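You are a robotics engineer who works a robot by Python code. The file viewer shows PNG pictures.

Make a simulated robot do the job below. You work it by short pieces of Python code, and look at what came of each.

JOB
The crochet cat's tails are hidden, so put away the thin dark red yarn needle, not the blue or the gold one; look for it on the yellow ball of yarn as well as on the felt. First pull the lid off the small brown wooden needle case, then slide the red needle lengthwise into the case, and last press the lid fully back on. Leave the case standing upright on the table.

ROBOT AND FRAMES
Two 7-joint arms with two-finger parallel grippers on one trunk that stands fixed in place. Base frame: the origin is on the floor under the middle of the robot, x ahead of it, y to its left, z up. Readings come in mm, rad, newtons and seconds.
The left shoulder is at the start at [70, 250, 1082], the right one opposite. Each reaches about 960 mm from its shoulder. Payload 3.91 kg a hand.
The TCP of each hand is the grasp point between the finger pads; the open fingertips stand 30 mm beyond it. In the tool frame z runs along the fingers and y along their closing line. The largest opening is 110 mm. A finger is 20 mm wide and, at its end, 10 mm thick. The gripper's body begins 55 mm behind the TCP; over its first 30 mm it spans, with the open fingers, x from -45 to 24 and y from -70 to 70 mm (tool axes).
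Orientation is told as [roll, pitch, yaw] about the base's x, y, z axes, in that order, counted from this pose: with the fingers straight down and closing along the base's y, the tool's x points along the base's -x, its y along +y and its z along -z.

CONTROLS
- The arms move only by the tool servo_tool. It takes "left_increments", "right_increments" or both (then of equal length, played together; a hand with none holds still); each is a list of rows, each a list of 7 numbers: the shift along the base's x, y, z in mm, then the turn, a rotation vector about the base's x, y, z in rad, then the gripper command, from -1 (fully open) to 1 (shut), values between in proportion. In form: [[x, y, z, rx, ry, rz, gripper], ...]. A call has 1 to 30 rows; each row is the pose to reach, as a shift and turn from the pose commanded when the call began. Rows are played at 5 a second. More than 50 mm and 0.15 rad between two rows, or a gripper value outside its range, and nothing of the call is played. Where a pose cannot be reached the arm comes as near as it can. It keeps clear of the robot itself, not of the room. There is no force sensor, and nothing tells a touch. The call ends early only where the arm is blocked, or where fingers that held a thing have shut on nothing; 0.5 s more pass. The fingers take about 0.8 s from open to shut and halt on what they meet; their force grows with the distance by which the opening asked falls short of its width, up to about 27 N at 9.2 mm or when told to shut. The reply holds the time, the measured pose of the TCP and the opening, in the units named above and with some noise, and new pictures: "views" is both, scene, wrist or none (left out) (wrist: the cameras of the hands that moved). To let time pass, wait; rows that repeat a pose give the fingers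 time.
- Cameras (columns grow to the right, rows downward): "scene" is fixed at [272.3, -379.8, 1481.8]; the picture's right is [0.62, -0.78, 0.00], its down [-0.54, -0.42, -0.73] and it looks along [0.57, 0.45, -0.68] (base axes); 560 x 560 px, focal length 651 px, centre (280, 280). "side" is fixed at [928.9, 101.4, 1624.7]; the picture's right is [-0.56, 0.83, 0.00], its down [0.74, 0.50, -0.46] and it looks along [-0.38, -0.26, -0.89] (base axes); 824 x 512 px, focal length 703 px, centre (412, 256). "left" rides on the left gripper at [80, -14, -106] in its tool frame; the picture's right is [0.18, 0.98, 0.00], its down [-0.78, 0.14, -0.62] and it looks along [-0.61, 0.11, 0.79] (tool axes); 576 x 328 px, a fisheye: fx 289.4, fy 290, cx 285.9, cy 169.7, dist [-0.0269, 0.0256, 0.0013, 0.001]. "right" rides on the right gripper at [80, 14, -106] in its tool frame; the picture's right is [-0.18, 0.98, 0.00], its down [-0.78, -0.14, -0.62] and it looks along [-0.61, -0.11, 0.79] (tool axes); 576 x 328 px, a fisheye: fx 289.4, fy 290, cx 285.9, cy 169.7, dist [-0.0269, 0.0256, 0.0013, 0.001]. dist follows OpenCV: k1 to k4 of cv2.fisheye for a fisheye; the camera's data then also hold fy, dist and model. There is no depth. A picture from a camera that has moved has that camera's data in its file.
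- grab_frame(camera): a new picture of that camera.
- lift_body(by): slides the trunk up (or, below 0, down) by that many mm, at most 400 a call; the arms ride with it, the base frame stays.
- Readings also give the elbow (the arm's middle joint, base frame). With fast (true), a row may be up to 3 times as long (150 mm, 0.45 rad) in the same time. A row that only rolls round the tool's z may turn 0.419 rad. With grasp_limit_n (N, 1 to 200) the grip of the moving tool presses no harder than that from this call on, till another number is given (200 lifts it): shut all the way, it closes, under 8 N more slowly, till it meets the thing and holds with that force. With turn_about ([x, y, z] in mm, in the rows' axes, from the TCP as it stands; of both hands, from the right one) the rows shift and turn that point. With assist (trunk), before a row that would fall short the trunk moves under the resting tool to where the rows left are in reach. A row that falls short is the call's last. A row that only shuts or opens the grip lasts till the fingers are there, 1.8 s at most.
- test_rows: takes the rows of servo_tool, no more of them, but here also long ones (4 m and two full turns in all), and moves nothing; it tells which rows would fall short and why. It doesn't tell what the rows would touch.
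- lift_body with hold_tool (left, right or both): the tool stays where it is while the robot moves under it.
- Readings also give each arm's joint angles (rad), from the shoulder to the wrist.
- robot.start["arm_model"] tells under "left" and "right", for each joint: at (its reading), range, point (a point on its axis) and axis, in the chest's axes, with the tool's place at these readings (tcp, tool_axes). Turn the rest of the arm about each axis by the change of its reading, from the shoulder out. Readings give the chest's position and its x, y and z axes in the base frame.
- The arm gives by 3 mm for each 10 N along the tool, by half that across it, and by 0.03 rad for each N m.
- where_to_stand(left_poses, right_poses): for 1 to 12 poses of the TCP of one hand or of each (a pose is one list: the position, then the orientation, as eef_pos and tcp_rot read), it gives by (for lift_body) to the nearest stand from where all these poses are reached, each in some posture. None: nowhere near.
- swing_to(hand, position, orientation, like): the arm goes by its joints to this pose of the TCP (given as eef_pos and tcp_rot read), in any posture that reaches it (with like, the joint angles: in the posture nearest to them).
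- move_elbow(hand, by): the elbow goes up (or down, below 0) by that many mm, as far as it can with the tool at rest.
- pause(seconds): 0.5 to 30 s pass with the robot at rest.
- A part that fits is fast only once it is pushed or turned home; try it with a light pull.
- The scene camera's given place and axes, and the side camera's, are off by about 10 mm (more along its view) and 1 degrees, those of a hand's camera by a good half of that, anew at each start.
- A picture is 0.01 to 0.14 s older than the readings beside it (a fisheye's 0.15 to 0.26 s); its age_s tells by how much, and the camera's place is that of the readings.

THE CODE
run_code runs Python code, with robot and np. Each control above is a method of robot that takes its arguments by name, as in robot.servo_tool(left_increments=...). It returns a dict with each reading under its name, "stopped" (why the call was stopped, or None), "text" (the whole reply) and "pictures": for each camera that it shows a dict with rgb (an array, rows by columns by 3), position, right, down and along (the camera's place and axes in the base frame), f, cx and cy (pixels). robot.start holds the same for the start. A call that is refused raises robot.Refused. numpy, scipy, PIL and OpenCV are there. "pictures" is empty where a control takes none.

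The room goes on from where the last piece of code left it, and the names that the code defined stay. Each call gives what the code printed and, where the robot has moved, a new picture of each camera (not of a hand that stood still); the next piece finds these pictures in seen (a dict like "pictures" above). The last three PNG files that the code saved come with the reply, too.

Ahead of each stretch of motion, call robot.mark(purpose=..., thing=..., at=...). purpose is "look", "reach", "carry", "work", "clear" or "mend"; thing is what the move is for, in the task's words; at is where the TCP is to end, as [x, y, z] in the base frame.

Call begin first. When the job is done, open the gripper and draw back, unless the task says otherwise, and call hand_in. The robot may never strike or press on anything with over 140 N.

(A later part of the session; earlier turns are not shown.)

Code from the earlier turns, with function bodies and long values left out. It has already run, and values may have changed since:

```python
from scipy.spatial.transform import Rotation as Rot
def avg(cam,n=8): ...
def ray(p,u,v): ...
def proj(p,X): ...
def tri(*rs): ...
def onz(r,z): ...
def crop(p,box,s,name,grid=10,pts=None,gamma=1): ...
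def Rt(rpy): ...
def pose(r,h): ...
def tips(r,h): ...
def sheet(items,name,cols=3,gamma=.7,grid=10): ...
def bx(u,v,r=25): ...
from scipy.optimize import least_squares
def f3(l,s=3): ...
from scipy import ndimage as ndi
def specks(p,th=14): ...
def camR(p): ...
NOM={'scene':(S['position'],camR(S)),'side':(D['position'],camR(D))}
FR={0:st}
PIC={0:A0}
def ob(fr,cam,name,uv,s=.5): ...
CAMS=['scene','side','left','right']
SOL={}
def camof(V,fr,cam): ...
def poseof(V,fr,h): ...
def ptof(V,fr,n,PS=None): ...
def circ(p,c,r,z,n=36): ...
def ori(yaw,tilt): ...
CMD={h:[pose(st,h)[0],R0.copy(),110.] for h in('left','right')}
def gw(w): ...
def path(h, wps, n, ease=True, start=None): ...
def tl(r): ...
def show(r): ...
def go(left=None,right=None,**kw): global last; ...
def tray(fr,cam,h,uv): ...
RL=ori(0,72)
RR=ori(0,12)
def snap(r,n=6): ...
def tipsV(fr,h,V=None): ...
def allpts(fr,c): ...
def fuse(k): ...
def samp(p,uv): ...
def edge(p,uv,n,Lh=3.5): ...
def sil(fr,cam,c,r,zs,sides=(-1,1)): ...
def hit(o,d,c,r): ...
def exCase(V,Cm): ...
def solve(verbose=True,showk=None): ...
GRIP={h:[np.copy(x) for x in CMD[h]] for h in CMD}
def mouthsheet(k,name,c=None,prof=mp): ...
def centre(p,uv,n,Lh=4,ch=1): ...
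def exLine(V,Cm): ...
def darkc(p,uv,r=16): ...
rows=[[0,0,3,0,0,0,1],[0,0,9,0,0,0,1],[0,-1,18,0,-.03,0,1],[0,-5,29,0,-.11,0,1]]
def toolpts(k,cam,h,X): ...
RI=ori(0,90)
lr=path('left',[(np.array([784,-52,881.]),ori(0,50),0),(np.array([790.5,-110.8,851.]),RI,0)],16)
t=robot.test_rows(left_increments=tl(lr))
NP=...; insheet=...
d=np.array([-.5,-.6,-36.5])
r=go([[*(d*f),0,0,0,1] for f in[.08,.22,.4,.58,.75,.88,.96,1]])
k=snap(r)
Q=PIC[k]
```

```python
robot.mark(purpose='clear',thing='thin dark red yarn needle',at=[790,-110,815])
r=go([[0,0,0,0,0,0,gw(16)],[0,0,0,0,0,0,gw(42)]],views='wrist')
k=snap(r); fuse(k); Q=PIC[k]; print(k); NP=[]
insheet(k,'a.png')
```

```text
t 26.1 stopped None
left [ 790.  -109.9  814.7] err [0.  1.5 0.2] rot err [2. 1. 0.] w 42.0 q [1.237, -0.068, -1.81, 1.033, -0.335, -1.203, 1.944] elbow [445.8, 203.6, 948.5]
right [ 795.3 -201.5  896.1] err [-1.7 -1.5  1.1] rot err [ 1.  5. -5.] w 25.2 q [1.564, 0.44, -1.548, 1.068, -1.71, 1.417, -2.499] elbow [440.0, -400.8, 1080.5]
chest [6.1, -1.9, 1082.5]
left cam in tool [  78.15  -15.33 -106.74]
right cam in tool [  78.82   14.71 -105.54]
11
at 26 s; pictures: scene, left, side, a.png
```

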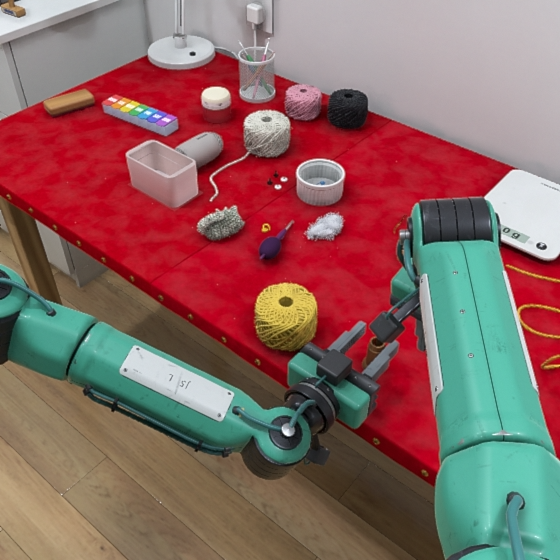

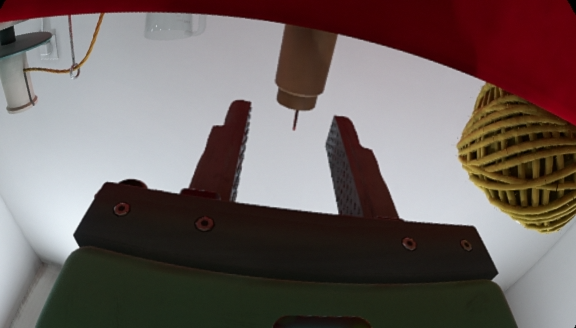

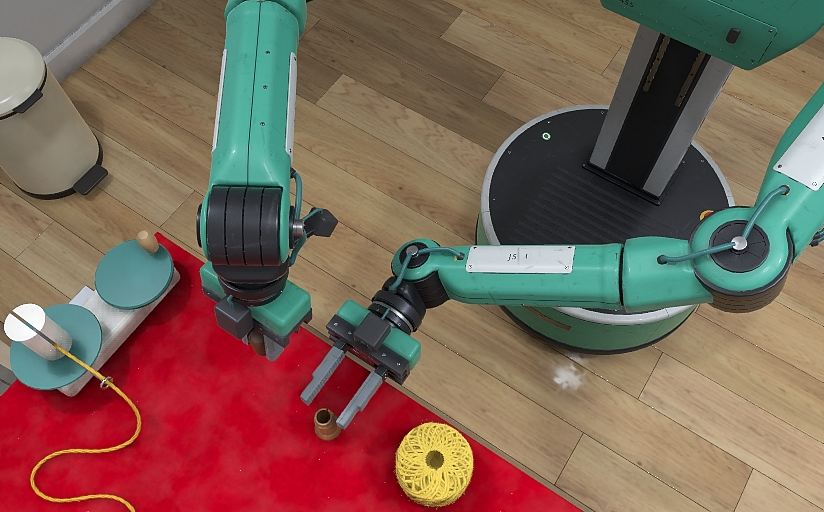

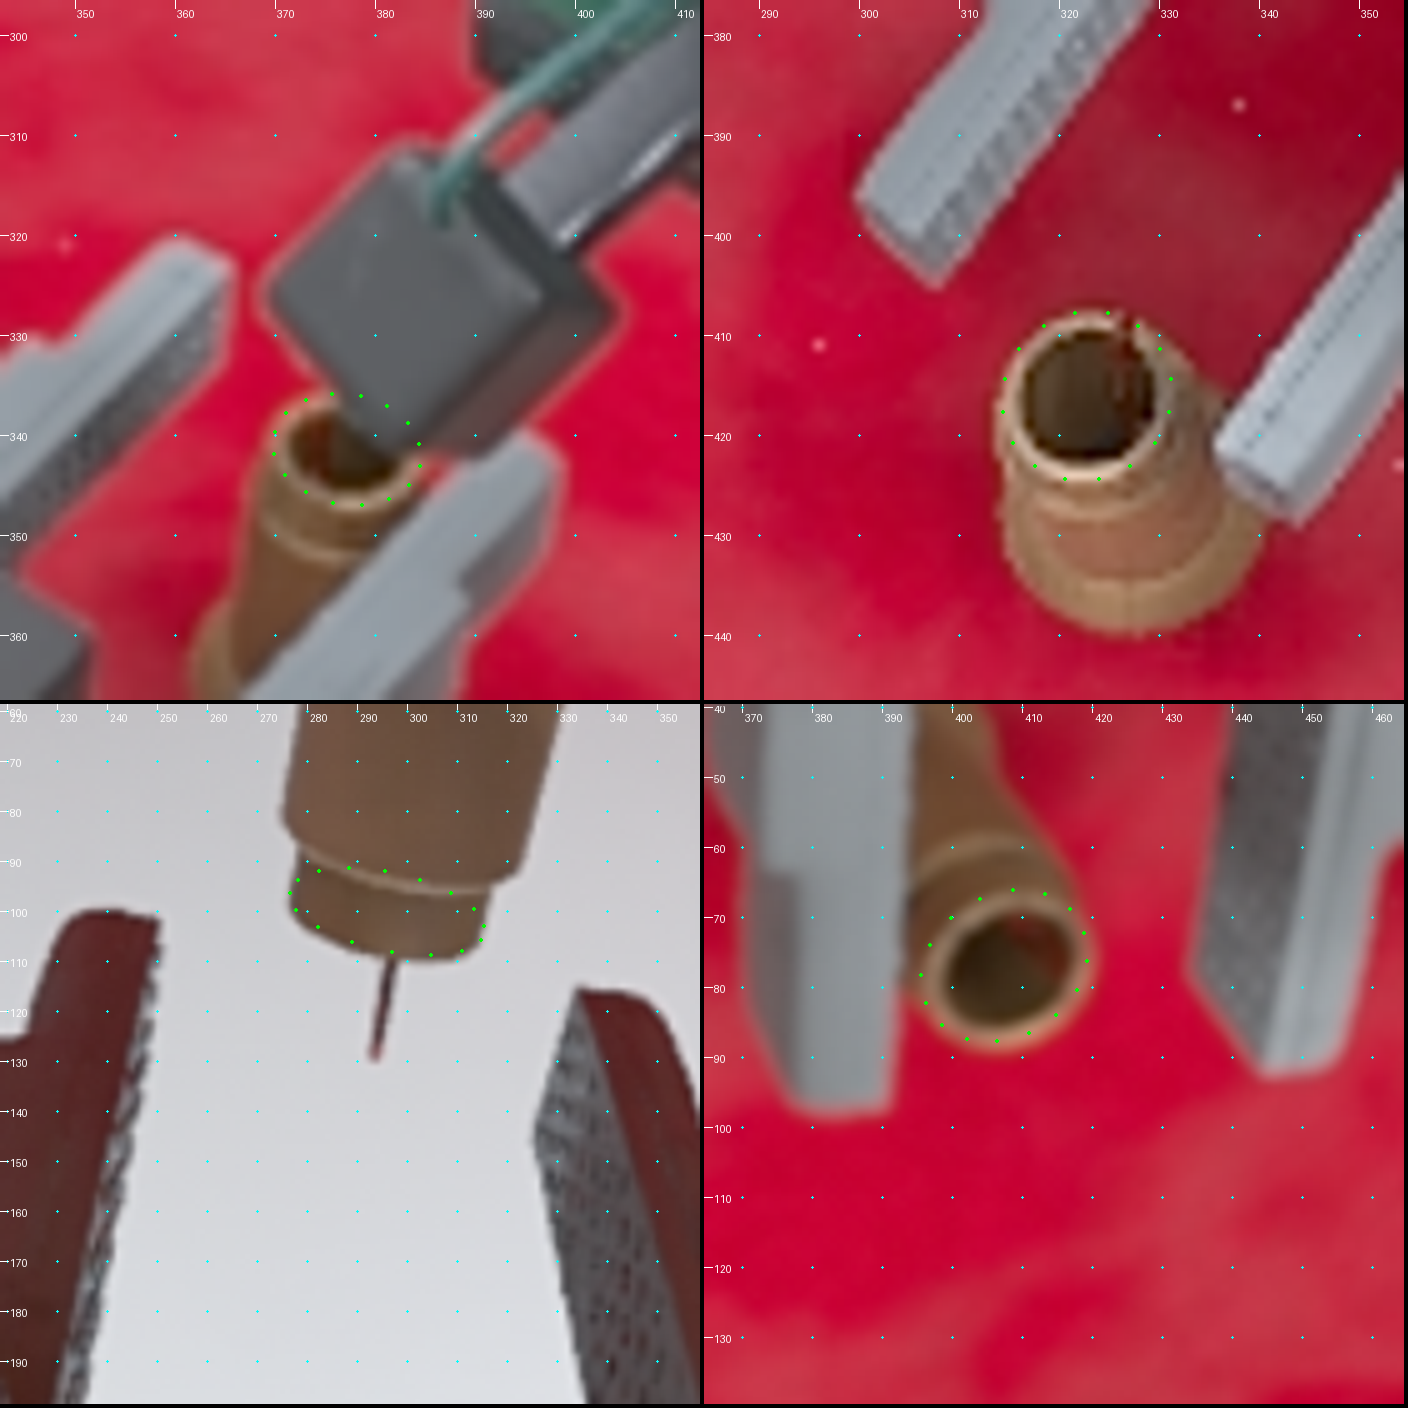

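```python
PIC[11]={c:avg(c,16) for c in CAMS}; Q=PIC[11]
sheet([(Q['side'],bx(324,413,14),24),(Q['right'],bx(413,75,14),24),(Q['left'],bx(296,115,21),16),(PIC[9]['left'],bx(118,142,28),12)],'a.png',cols=2,grid=5,gamma=.6)
print(tri(ray(camof(SOL,11,'left'),293.5,130),ray(camof(SOL,11,'side'),326.5,407)))
```

```text
(array([ 810.85913867, -109.25532633,  814.30452075]), [np.float64(0.22685227659171137), np.float64(0.22685227659176882)])
at 26 s; pictures: a.png
```

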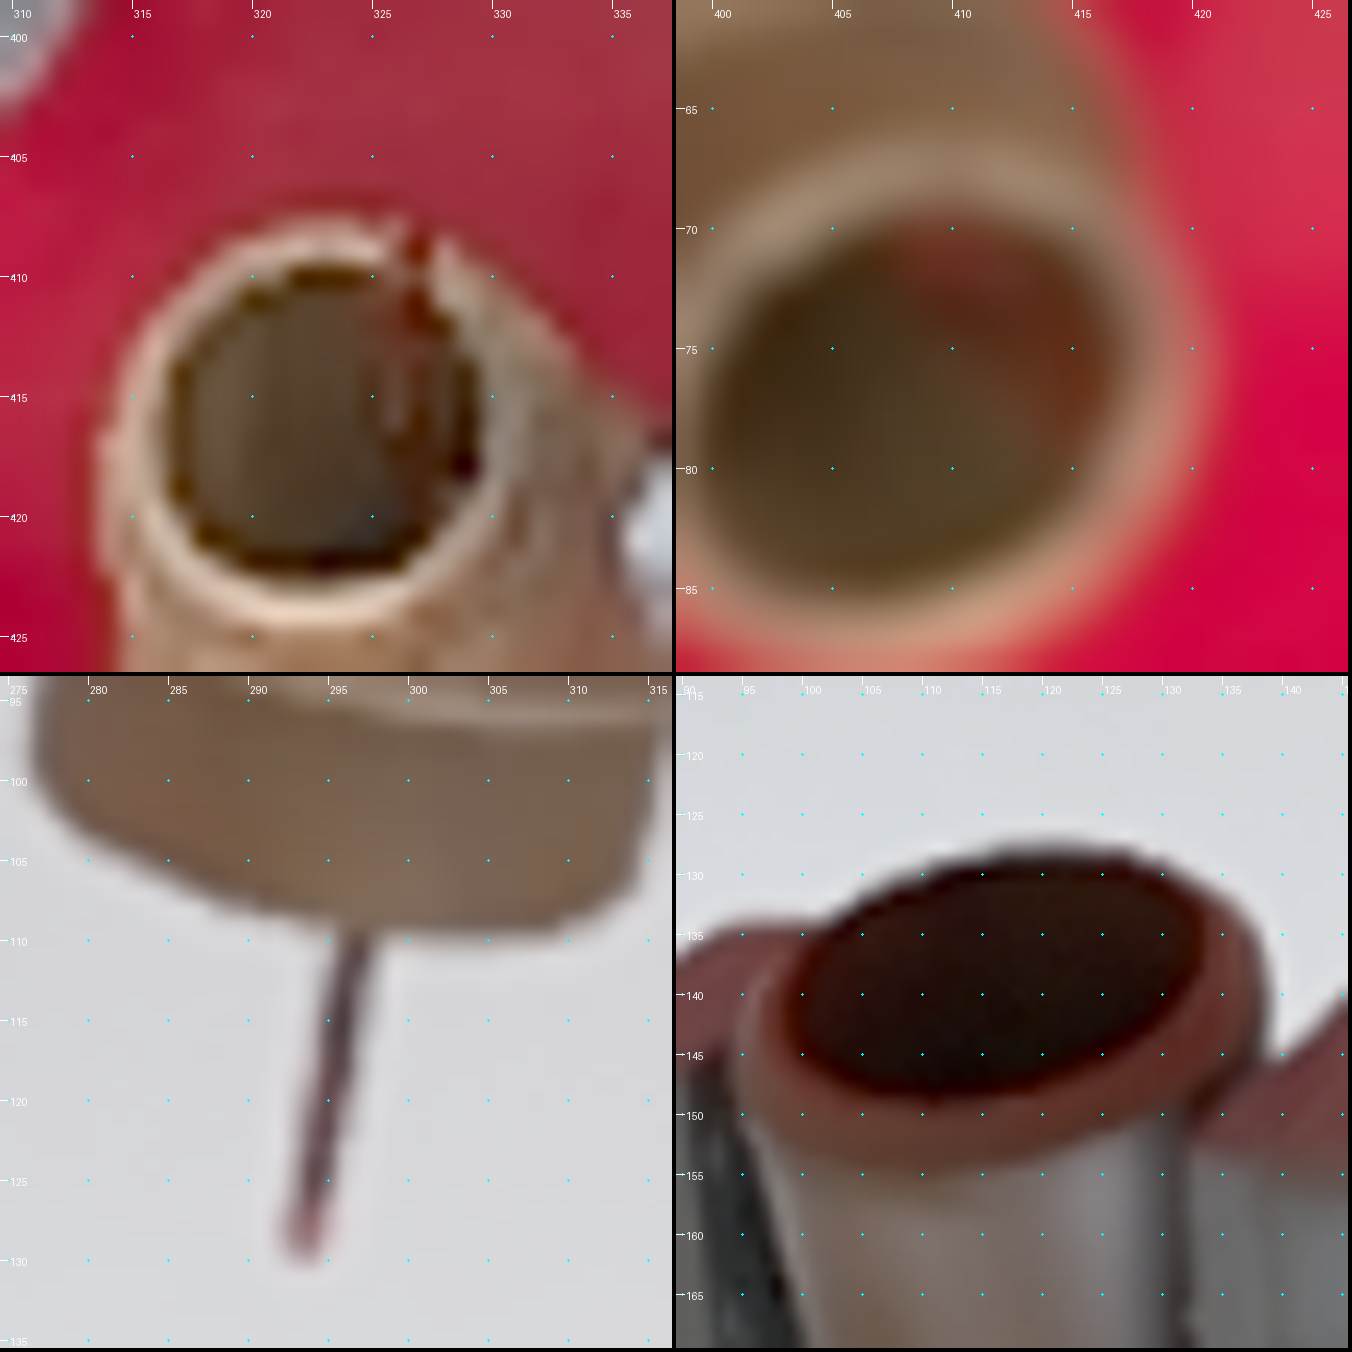

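```python
gl=GRIP['left'][0]+[0,0.2,0]; gr=GRIP['right'][0]
lr=path('left',[(gl,RL,36)],8); lr=lr+[lr[-1][:6]+[gw(31)],lr[-1][:6]+[1]]
rr=path('right',[(gr+[-8,-22,52],RR,0),(gr+[-4.5,0,31],RR,0)],9); rr=rr+[rr[-1]]
t=robot.test_rows(left_increments=tl(lr),right_increments=tl(rr)); print(t['text'])
if t['text'].startswith('every'):
    robot.mark(purpose='carry',thing='lid of the needle case (left hand steadies the case)',at=(gr+[-6,0,31]).round().tolist())
    r=go(lr,rr); k=snap(r,10); fuse(k); Q=PIC[k]; print(k)
    sheet([(Q['left'],(230,85,350,225),6),(Q['right'],(235,50,355,190),6)],'a.png')
```

```text
every row is in reach
t 28.7 stopped None
left [ 805.1 -110.4  780.4] err [-0.1  0.6  0.2] rot err [-2. -0.  2.] w 24.3 q [1.243, -0.082, -1.726, 0.972, -0.007, -1.056, 1.731] elbow [446.4, 198.7, 952.6]
right [ 812.8 -111.2  857.5] err [-0.6 -0.5 -1.1] rot err [ 1.  5. -5.] w 25.2 q [1.524, 0.229, -1.566, 0.89, -1.735, 1.374, -2.463] elbow [461.2, -320.0, 1063.8]
chest [6.0, 0.2, 1082.2]
left cam in tool [  80.65  -13.93 -106.86]
right cam in tool [  79.87   14.41 -106.88]
12
at 29 s; pictures: scene, right, left, side, a.png
```

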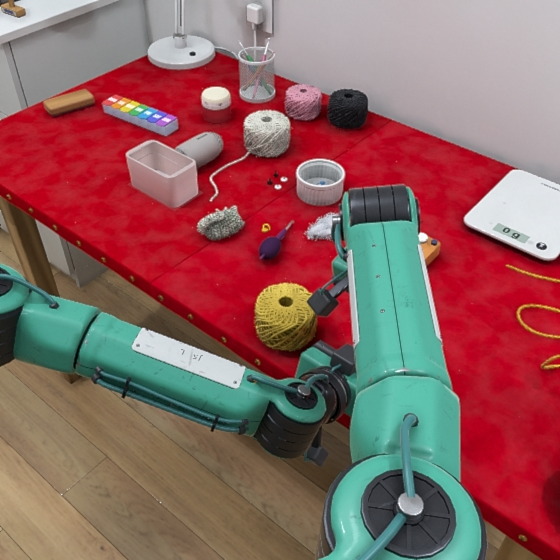

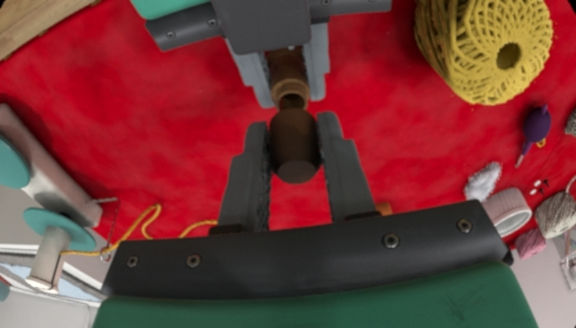

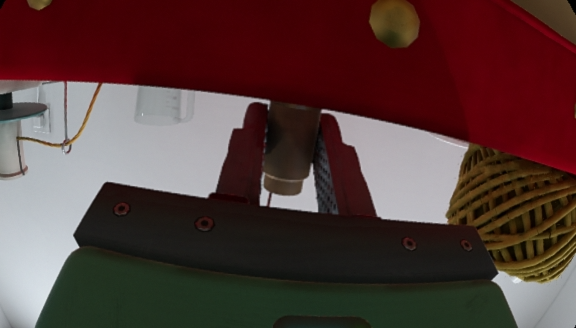

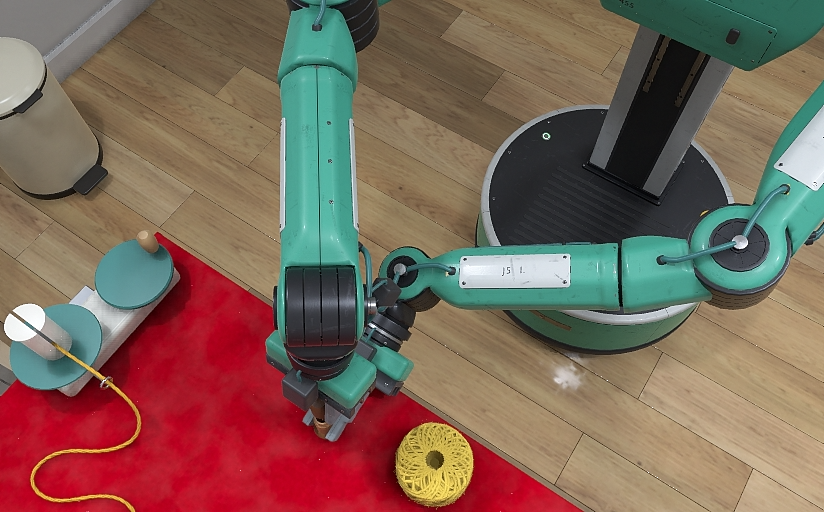

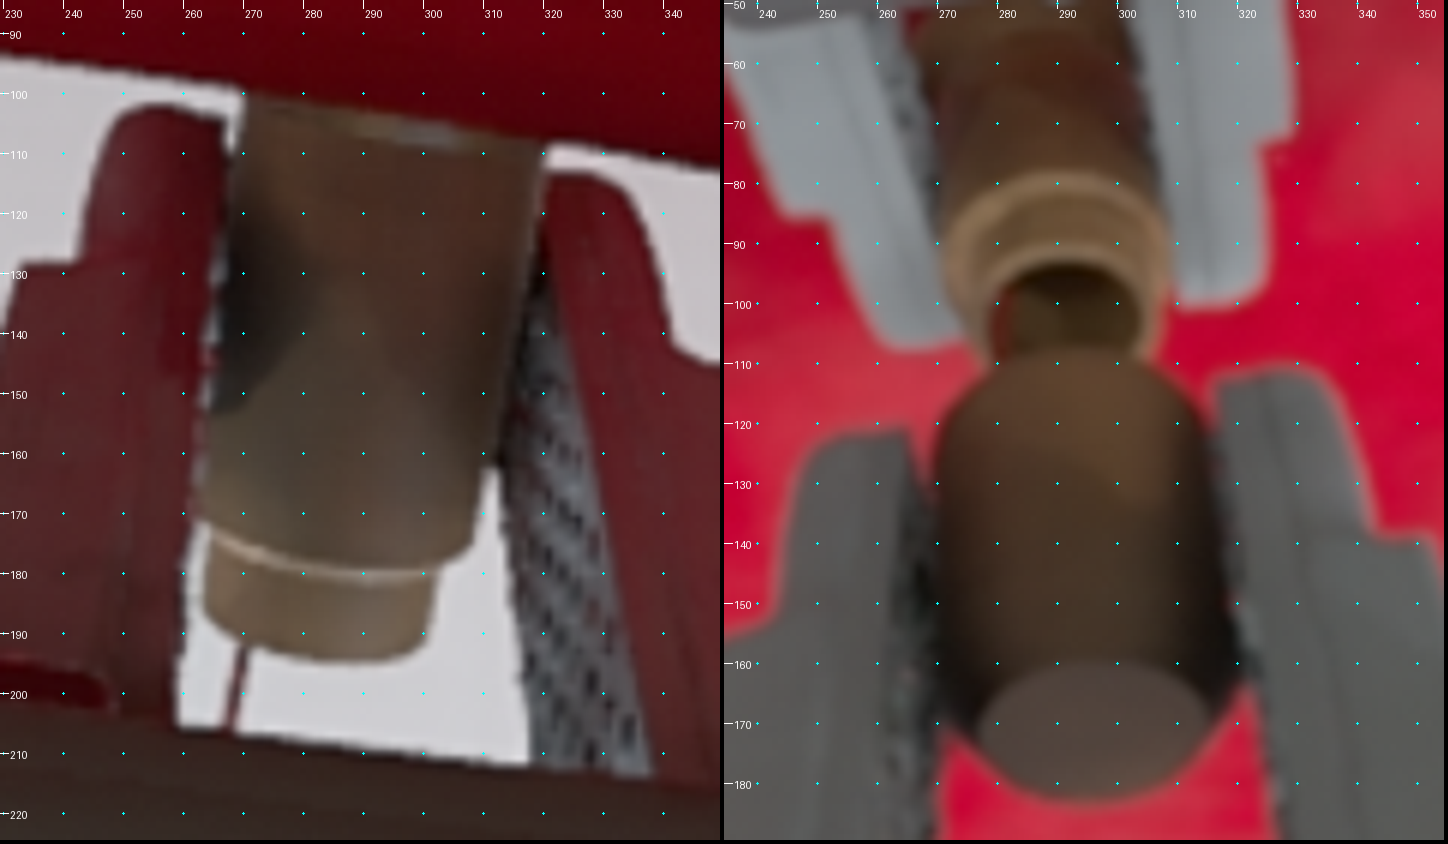

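```python
def nomcam(fr,h,p=None,R=None):
    pp,RR_,w=pose(FR[fr],h); p=pp if p is None else p; R=RR_ if R is None else R
    c=dict(PIC[fr][h]); t,Rm=NOM[h]; t=t+SOL[h][:3]; Rm=Rm@Rot.from_rotvec(SOL[h][3:]/1000).as_matrix()
    c['position']=p+R@t; c['right'],c['down'],c['along']=(R@Rm).T; return c
def projN(p,X):
    c=(X-p['position'])@np.array([p['right'],p['down'],p['along']]).T
    r=np.hypot(c[:,0],c[:,1]); th=np.arctan2(r,c[:,2]); k=p['dist']
    td=th*(1+k[0]*th**2+k[1]*th**4+k[2]*th**6+k[3]*th**8)
    return np.c_[p['cx']+p['f']*td*c[:,0]/r,p['cy']+p['fy']*td*c[:,1]/r]
ZT=749.
gx,gy=np.meshgrid(np.arange(738,1000,1.5),np.arange(-400,200,1.5),indexing='ij'); GX=np.c_[gx.ravel(),gy.ravel(),np.full(gx.size,ZT)]
def felt(c):
    a=c['rgbf']; m=(a[...,0]>2.3*a[...,1])&(a[...,0]>110)&(a[...,0]>2*a[...,2])&(a[...,2]>a[...,1]-8); m[:2]=0;m[:,:2]=0;m[:,-2:]=0
    m=ndi.binary_erosion(m,iterations=5)
    uv=projN(c,GX); f=lambda im:ndi.map_coordinates(im,[uv[:,1],uv[:,0]],order=1).reshape(gx.shape)
    M=f(m.astype(float))>.99; I=f((a[...,1]+a[...,2])/(a[...,0]+1))
    bl=lambda s:ndi.gaussian_filter(I*M,s)/(ndi.gaussian_filter(M*1.,s)+1e-6)
    return I,M
def bp(I,M): 
    bl=lambda s:ndi.gaussian_filter(I*M,s)/(ndi.gaussian_filter(M*1.,s)+1e-6)
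    o=(bl(1.2)-bl(8))[M]; return o/o.std()
def feltpose(fr,ref=2,h='right'):
    I0,M0=felt(camof(SOL,ref,h)); p,R,w=pose(FR[fr],h); I,M=felt(nomcam(fr,h)); M=ndi.binary_erosion(M&M0,iterations=2); b0=bp(I0,M)
    def res(e):
        I,_=felt(nomcam(fr,h,p+e[:3],Rot.from_rotvec(e[3:]/1000).as_matrix()@R)); return np.r_[(bp(I,M)-b0)/1.2,e/[1.2,1.2,1.2,2.5,2.5,2.5]]
    def jac(e):
        return np.array([(res(e+d)-res(e-d))/.4 for d in np.eye(6)*.2]).T
    o=least_squares(res,np.zeros(6),jac=jac,loss='soft_l1',f_scale=.5,max_nfev=8); e=o.x
    print(fr,'e',e.round(2),'rms',o.fun[:-6].std().round(2),M.sum(),'p',(p+e[:3]).round(2))
    return p+e[:3],Rot.from_rotvec(e[3:]/1000).as_matrix()@R
RP={f:feltpose(f) for f in(3,4,12)}
print(poseof(SOL,2,'right')[0])
def ringfit(c,c0,r,z,angs,Lh=1.6,fitr=False):
    E=[]
    for it in range(2):
        E=[]
        for a in np.radians(angs):
            d=np.array([np.cos(a),np.sin(a),0]); X=np.r_[c0[:2],z]+r*d; u=proj(c,X); tt=proj(c,X+.1*np.array([-d[1],d[0],0]))-u; n=np.array([-tt[1],tt[0]])/np.linalg.norm(tt)
            E.append(edge(c,u,n,Lh)[0])
        P_=np.array([onz(ray(c,*e),z)[:2] for e in E])
        o=least_squares(lambda x:np.r_[np.linalg.norm(P_-x[:2],axis=1)-x[2],(x[2]-r)*(0.01 if fitr else 100)],[*c0[:2],r]); c0=o.x; r=o.x[2]
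    return o.x,o.fun.std(),E
c4=nomcam(4,'right',*RP[4]); c12=nomcam(12,'right',*RP[12])
m4=ringfit(c4,onz(ray(c4,292,91),801.4),8.1,801.4,np.arange(0,360,15),fitr=True); print(m4[:2])
m12=ringfit(c12,onz(ray(c12,291.5,103),801.4),m4[0][2],801.4,np.arange(75,225,10)); print(m12[:2])
c3=nomcam(3,'right',*RP[3]); 
for f in (3,4,12):
    c=nomcam(f,'right',*RP[3]); m=ringfit(c,onz(ray(c,296,171),827),9,827,np.arange(135,230,10)); print('lid top (at frame 3 pose)',f,m[:2])
print('needle', [onz(ray(c12,281,v),z).round(1) for v in (99,108) for z in(801.4,808,814)])
cl=nomcam(12,'left')
for uv in[(270.3,193),(268.2,205)]:
    o,d=ray(cl,*uv); print([(o+d*(x-o[0])/d[0]).round(1) for x in(812,816,820)])
```

```text
3 e [ 1.1  -0.1  -0.36 -2.09  1.73  3.41] rms 0.08 27057 p [ 816.32 -109.89  826.77]
4 e [ 0.99 -0.49 -2.13 -1.02  1.83  2.97] rms 0.11 26225 p [ 816.51 -111.48  866.76]
12 e [-0.14  0.19  1.04 -0.78  0.95  3.4 ] rms 0.12 26208 p [ 812.63 -110.81  858.98]
[ 815.91999476 -109.71667894  829.70099128]
(array([ 820.75001439, -109.91680541,    8.09705053]), np.float64(0.05076266500028724))
(array([ 820.71871375, -110.79643378,    8.09706197]), np.float64(0.04098774116556575))
lid top (at frame 3 pose) 3 (array([ 820.98027921, -109.99605602,    9.00001704]), np.float64(0.08921706375214067))
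lid top (at frame 3 pose) 4 (array([ 820.98844591, -110.08231336,    9.00001367]), np.float64(0.06802420255140491))
lid top (at frame 3 pose) 12 (array([ 820.99994128, -110.1371168 ,    9.00001072]), np.float64(0.06778702917541564))
needle [array([ 816.1, -116.4,  801.4]), array([ 811.3, -115.8,  808. ]), array([ 807. , -115.1,  814. ]), array([ 823. , -117.7,  801.4]), array([ 817.9, -116.9,  808. ]), array([ 813.3, -116.3,  814. ])]
[array([ 812. , -116.1,  803. ]), array([ 816. , -115.8,  804.8]), array([ 820. , -115.5,  806.7])]
[array([ 812. , -116.2,  809.8]), array([ 816. , -115.8,  811.8]), array([ 820. , -115.5,  813.9])]
at 29 s; pictures: none, as the robot has not moved
```

```python
robot.mark(purpose='carry',thing='lid of the needle case',at=[816,-111,837])
rows=[[*d,0,0,0,1] for d in[(0,-1,-3),(0,-2,-8),(0,-2,-13),(.3,-1.8,-17),(1.8,-.8,-19.5),(3.2,0,-21),(3.6,.2,-21.5)]]
r=go(None,rows); k=snap(r,10); fuse(k); Q=PIC[k]; print(k)
RP[k]=feltpose(k)
sheet([(Q['left'],(245,150,325,220),9),(Q['right'],(252,75,332,145),9),(PIC[3]['left'],(245,150,325,220),9),(PIC[3]['right'],(252,75,332,145),9)],'a.png',cols=2)
p3,R3=RP[3]; lidT=R3.T@(np.array([820.8,-110.1,794.2])-p3); axT=R3.T@[0,0,1]
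p,R=RP[k]; print('lid rim centre',p+R@lidT,'axis',R@axT)
```

```text
t 30.5 stopped None
left [ 805.2 -111.7  781. ] err [ 0.  -0.7  0.8] rot err [-2. -0.  2.] w 24.3 q [1.243, -0.08, -1.726, 0.974, -0.009, -1.056, 1.733] elbow [446.4, 198.7, 952.6]
right [ 814.1 -110.4  837.5] err [-2.9  0.1  0.4] rot err [ 1.  5. -5.] w 25.2 q [1.496, 0.218, -1.574, 0.864, -1.744, 1.342, -2.471] elbow [464.1, -316.4, 1050.4]
chest [5.9, 0.2, 1082.2]
left cam in tool [  79.44  -13.93 -107.67]
right cam in tool [  80.15   13.81 -106.02]
13
13 e [ 1.12  0.1   0.05 -0.91  1.22  3.13] rms 0.1 27136 p [ 815.14 -110.39  837.54]
lid rim centre [ 819.63328535 -110.62797381  804.97831072] axis [-0.00049778  0.00078074  0.99999957]
at 31 s; pictures: scene, right, side, a.png
```

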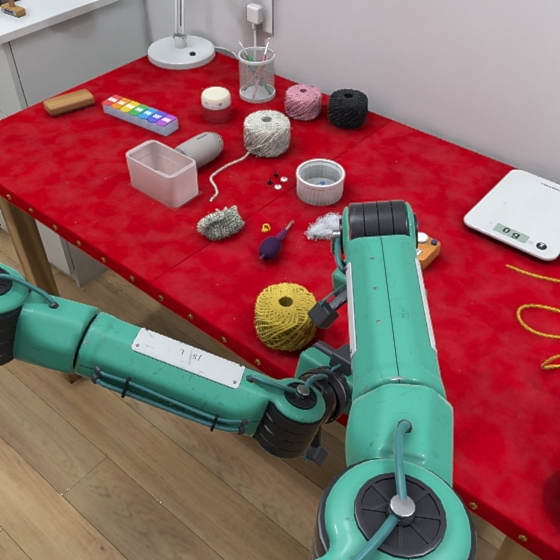

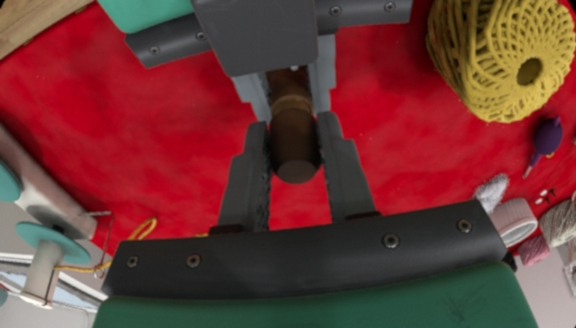

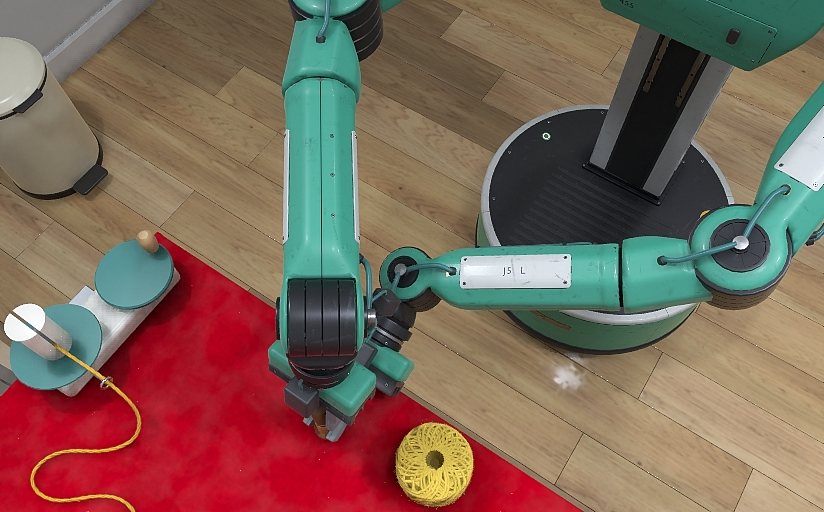

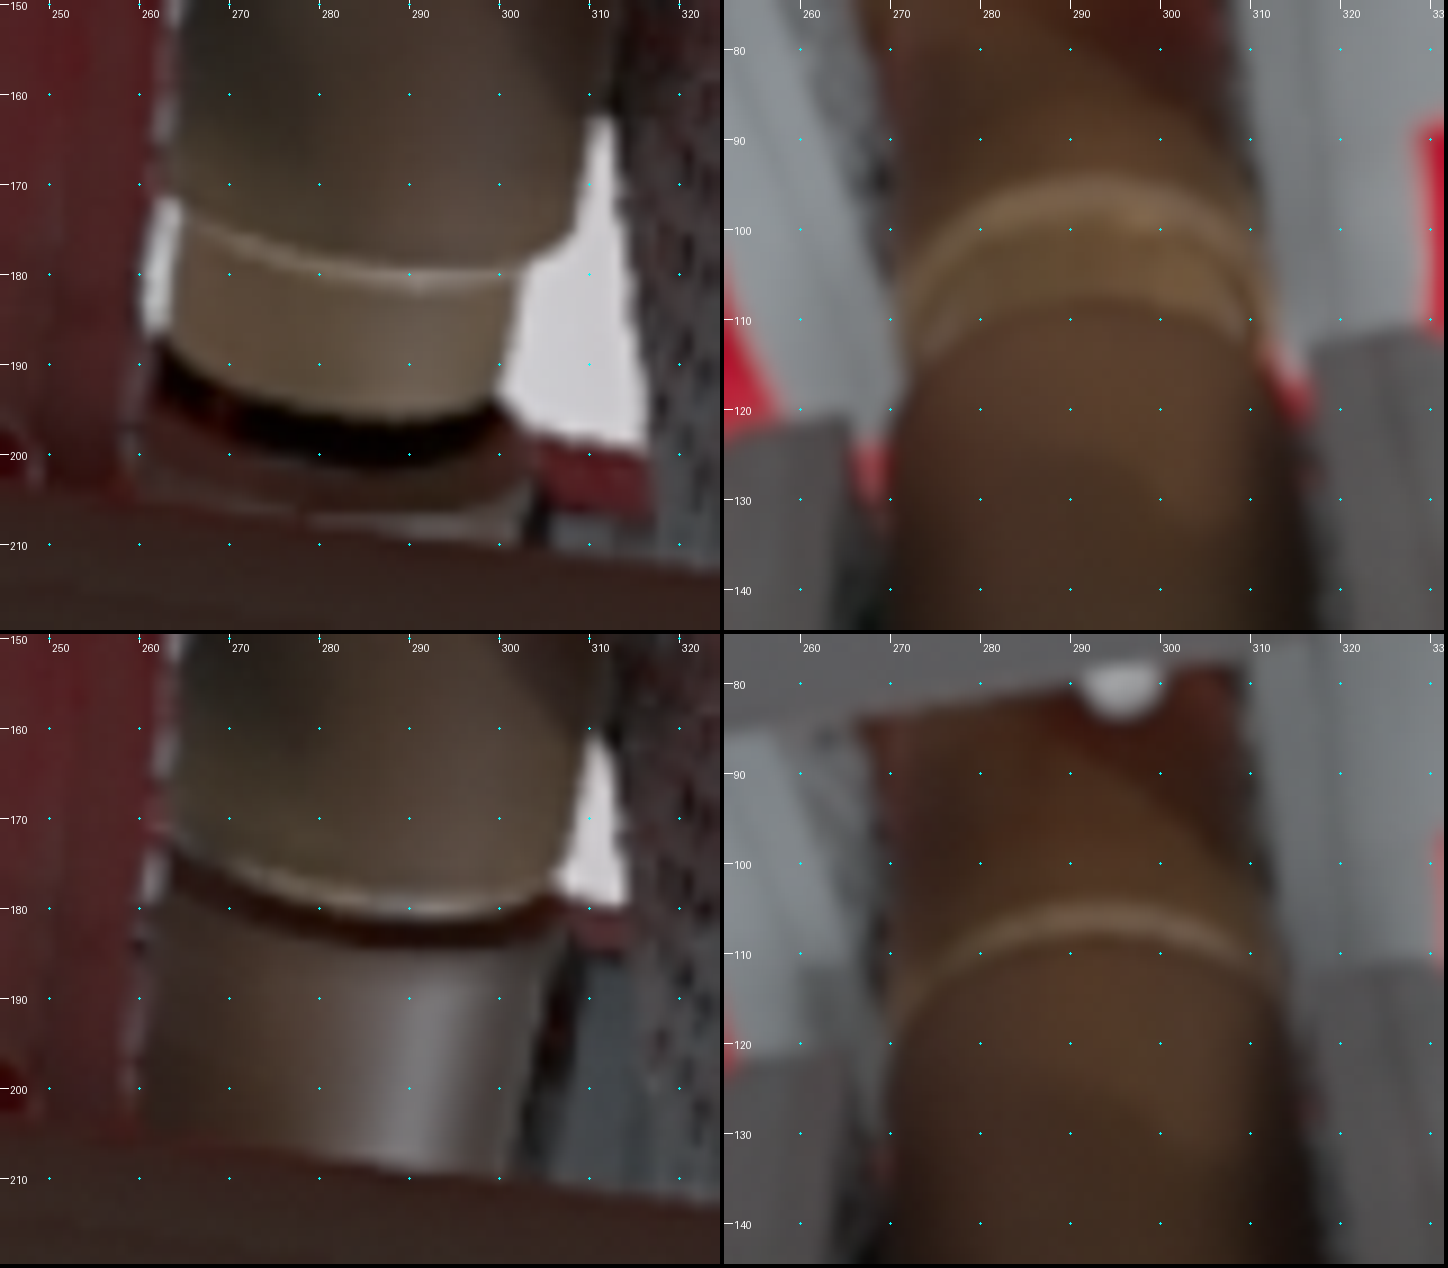

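```python
def ridge(p,uv,n,Lh=3):
    ts=np.linspace(-Lh,Lh,41)
    for it in range(3):
        g=samp(p,uv+ts[:,None]*n).sum(1); w=np.clip(g-(g.max()+max(g[:20].min(),g[21:].min()))/2+1,0,None); uv=uv+n*(w@ts)/w.sum()
    return uv
def shoulder(f,z=793.5,r=11.6):
    c=nomcam(f,'right',*RP[f]); c0=np.array([820.7,-110.4])
    for it in range(3):
        E=[]
        for a in np.radians(np.arange(120,236,8)):
            d=np.array([np.cos(a),np.sin(a),0]); X=np.r_[c0[:2],z]+r*d; u=proj(c,X); tt=proj(c,X+.1*np.array([-d[1],d[0],0]))-u; n=np.array([-tt[1],tt[0]])/np.linalg.norm(tt)
            E.append(ridge(c,u,n))
        P_=np.array([onz(ray(c,*e),z)[:2] for e in E])
        o=least_squares(lambda x:np.linalg.norm(P_-x[:2],axis=1)-r,c0,loss='soft_l1',f_scale=.2); c0=o.x
    return c0.round(2),o.fun.std().round(2)
for f in(3,4,12,13): print(f,shoulder(f))
# left hand's box seen from the right camera, and table edge/stud from the left camera
for f in(3,4,12,13):
    p=PIC[f]['left']; print(f,'neck R',edge(p,np.array([302.,184]),np.array([1.,0]),2.5)[0].round(2),'body R',edge(p,np.array([308.5,171]),np.array([1.,0]),1.5)[0].round(2),'table',edge(p,np.array([200.,91]),np.array([0,1.]),4)[0].round(2),'ring',ridge(p,np.array([288.,180]),np.array([0,1.])).round(2))
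```

```text
3 (array([ 819.1, -109.7]), np.float64(0.91))
4 (array([ 820.33, -109.58]), np.float64(0.11))
12 (array([ 820.02, -110.64]), np.float64(0.11))
13 (array([ 819.67, -110.26]), np.float64(0.21))
3 neck R [301.6 184. ] body R [308.52 171.  ] table [200.    89.72] ring [288.   179.39]
4 neck R [300.99 184.  ] body R [308.52 171.  ] table [200.    92.17] ring [288.   179.58]
12 neck R [302.03 184.  ] body R [309.17 171.  ] table [200.    90.43] ring [288.   180.28]
13 neck R [302.07 184.  ] body R [309.15 171.  ] table [200.    92.16] ring [288.   180.28]
at 31 s; pictures: none, as the robot has not moved
```

```python
robot.mark(purpose='work',thing='press the lid back on the needle case',at=[816,-111,827])
rows=[[*d,0,0,0,1] for d in[(.6,0,-1),(.8,0,-2.5),(.8,0,-4.2),(.8,0,-6),(.8,0,-7.5)]]
r=go(None,rows); k=snap(r,10); fuse(k); Q=PIC[k]; print(k)
def lidrep(k):
    Q=PIC[k]; RP[k]=feltpose(k)
    sheet([(Q['left'],(245,150,325,220),9),(Q['right'],(242,75,352,195),6),(PIC[3]['left'],(245,150,325,220),9),(PIC[3]['right'],(242,75,352,195),6)],'a.png',cols=2)
    p,R=RP[k]; print('lid rim centre',p+R@lidT,'axis',R@axT,'hand-cmd',(p-CMD['right'][0]).round(2))
lidrep(k)
```

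```text
t 31.9 stopped None
left [ 805.3 -111.7  780.9] err [ 0.1 -0.7  0.7] rot err [-2.  1.  2.] w 24.3 q [1.243, -0.08, -1.726, 0.974, -0.007, -1.056, 1.731] elbow [446.4, 198.7, 952.6]
right [ 816.2 -110.   829.6] err [-1.6  0.5 -0. ] rot err [ 1.  5. -5.] w 25.2 q [1.485, 0.209, -1.576, 0.846, -1.745, 1.332, -2.48] elbow [466.3, -314.8, 1048.8]
chest [6.0, 0.3, 1082.2]
left cam in tool [  79.45  -13.95 -107.62]
right cam in tool [  79.64   14.21 -106.02]
14
14 e [-0.5  -0.94  0.45 -1.4   1.49  2.32] rms 0.09 27100 p [ 815.87 -110.83  830.09]
lid rim centre [ 820.35375115 -111.08932249  797.52768891] axis [-0.00022747  0.00126858  0.99999917] hand-cmd [-1.89 -0.33  0.49]
at 32 s; pictures: scene, right, side, a.png
```

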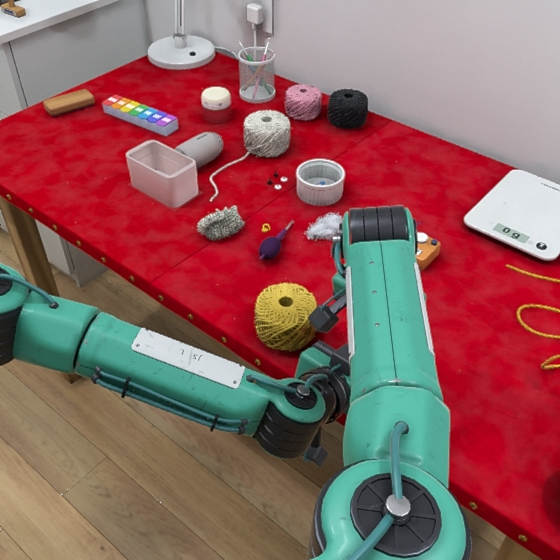

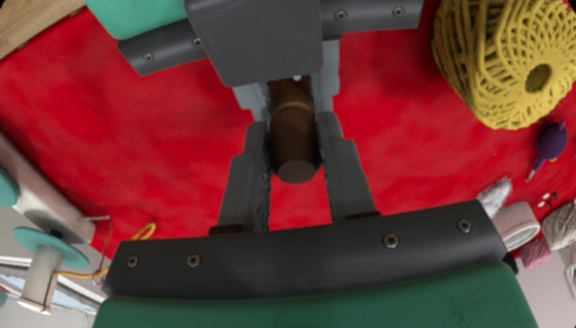

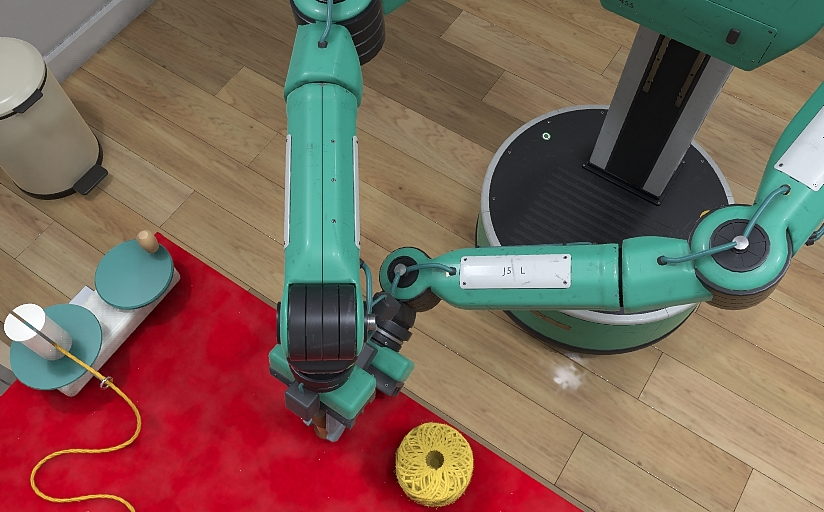

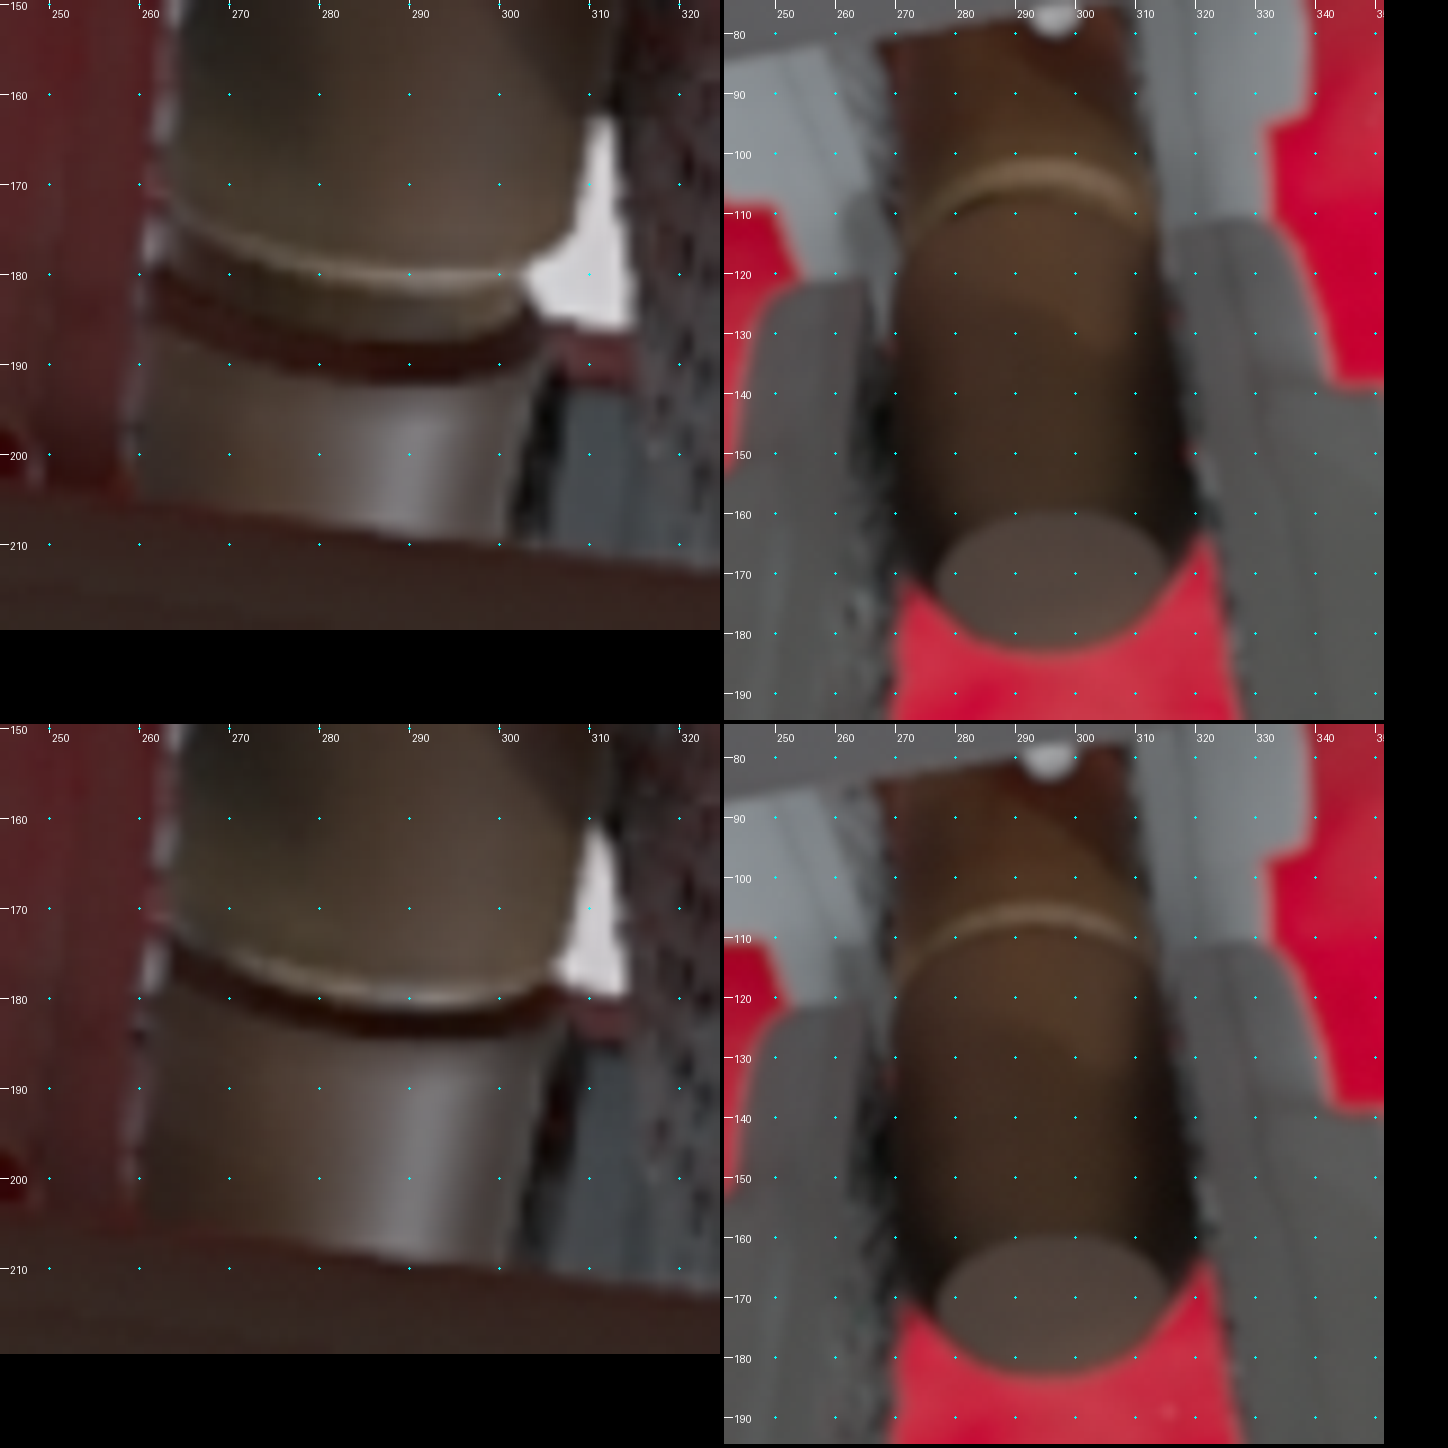

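```python
robot.mark(purpose='work',thing='press the lid back on the needle case',at=[816,-111,827])
rows=[[*d,0,0,0,1] for d in[(.3,.2,-2),(.4,.3,-4),(.5,.3,-6),(.7,.3,-8),(.8,.3,-9.5),(.9,.3,-10.5)]]
r=go(None,rows); k=snap(r,10); fuse(k); print(k); lidrep(k)
```

```text
t 33.2 stopped None
left [ 805.3 -111.7  780.6] err [ 0.1 -0.7  0.4] rot err [1. 1. 2.] w 24.2 q [1.241, -0.082, -1.726, 0.967, -0.007, -1.052, 1.73] elbow [445.2, 198.3, 949.6]
right [ 815.2 -111.1  827.6] err [-3.5 -0.9  8.5] rot err [-3.  3. -4.] w 25.3 q [1.482, 0.204, -1.58, 0.84, -1.749, 1.326, -2.482] elbow [462.8, -314.0, 1046.2]
chest [3.9, 0.5, 1082.0]
left cam in tool [  79.54  -14.   -107.69]
right cam in tool [  79.55   14.69 -105.04]
15
15 e [ 0.6   0.31 -0.79  2.04  0.49  2.55] rms 0.08 27297 p [ 816.12 -110.45  826.39]
lid rim centre [ 820.69840562 -110.71064438  793.83252587] axis [-0.00322847  0.00174284  0.99999327] hand-cmd [-2.54 -0.25  7.28]
at 33 s; pictures: scene, side, a.png
```

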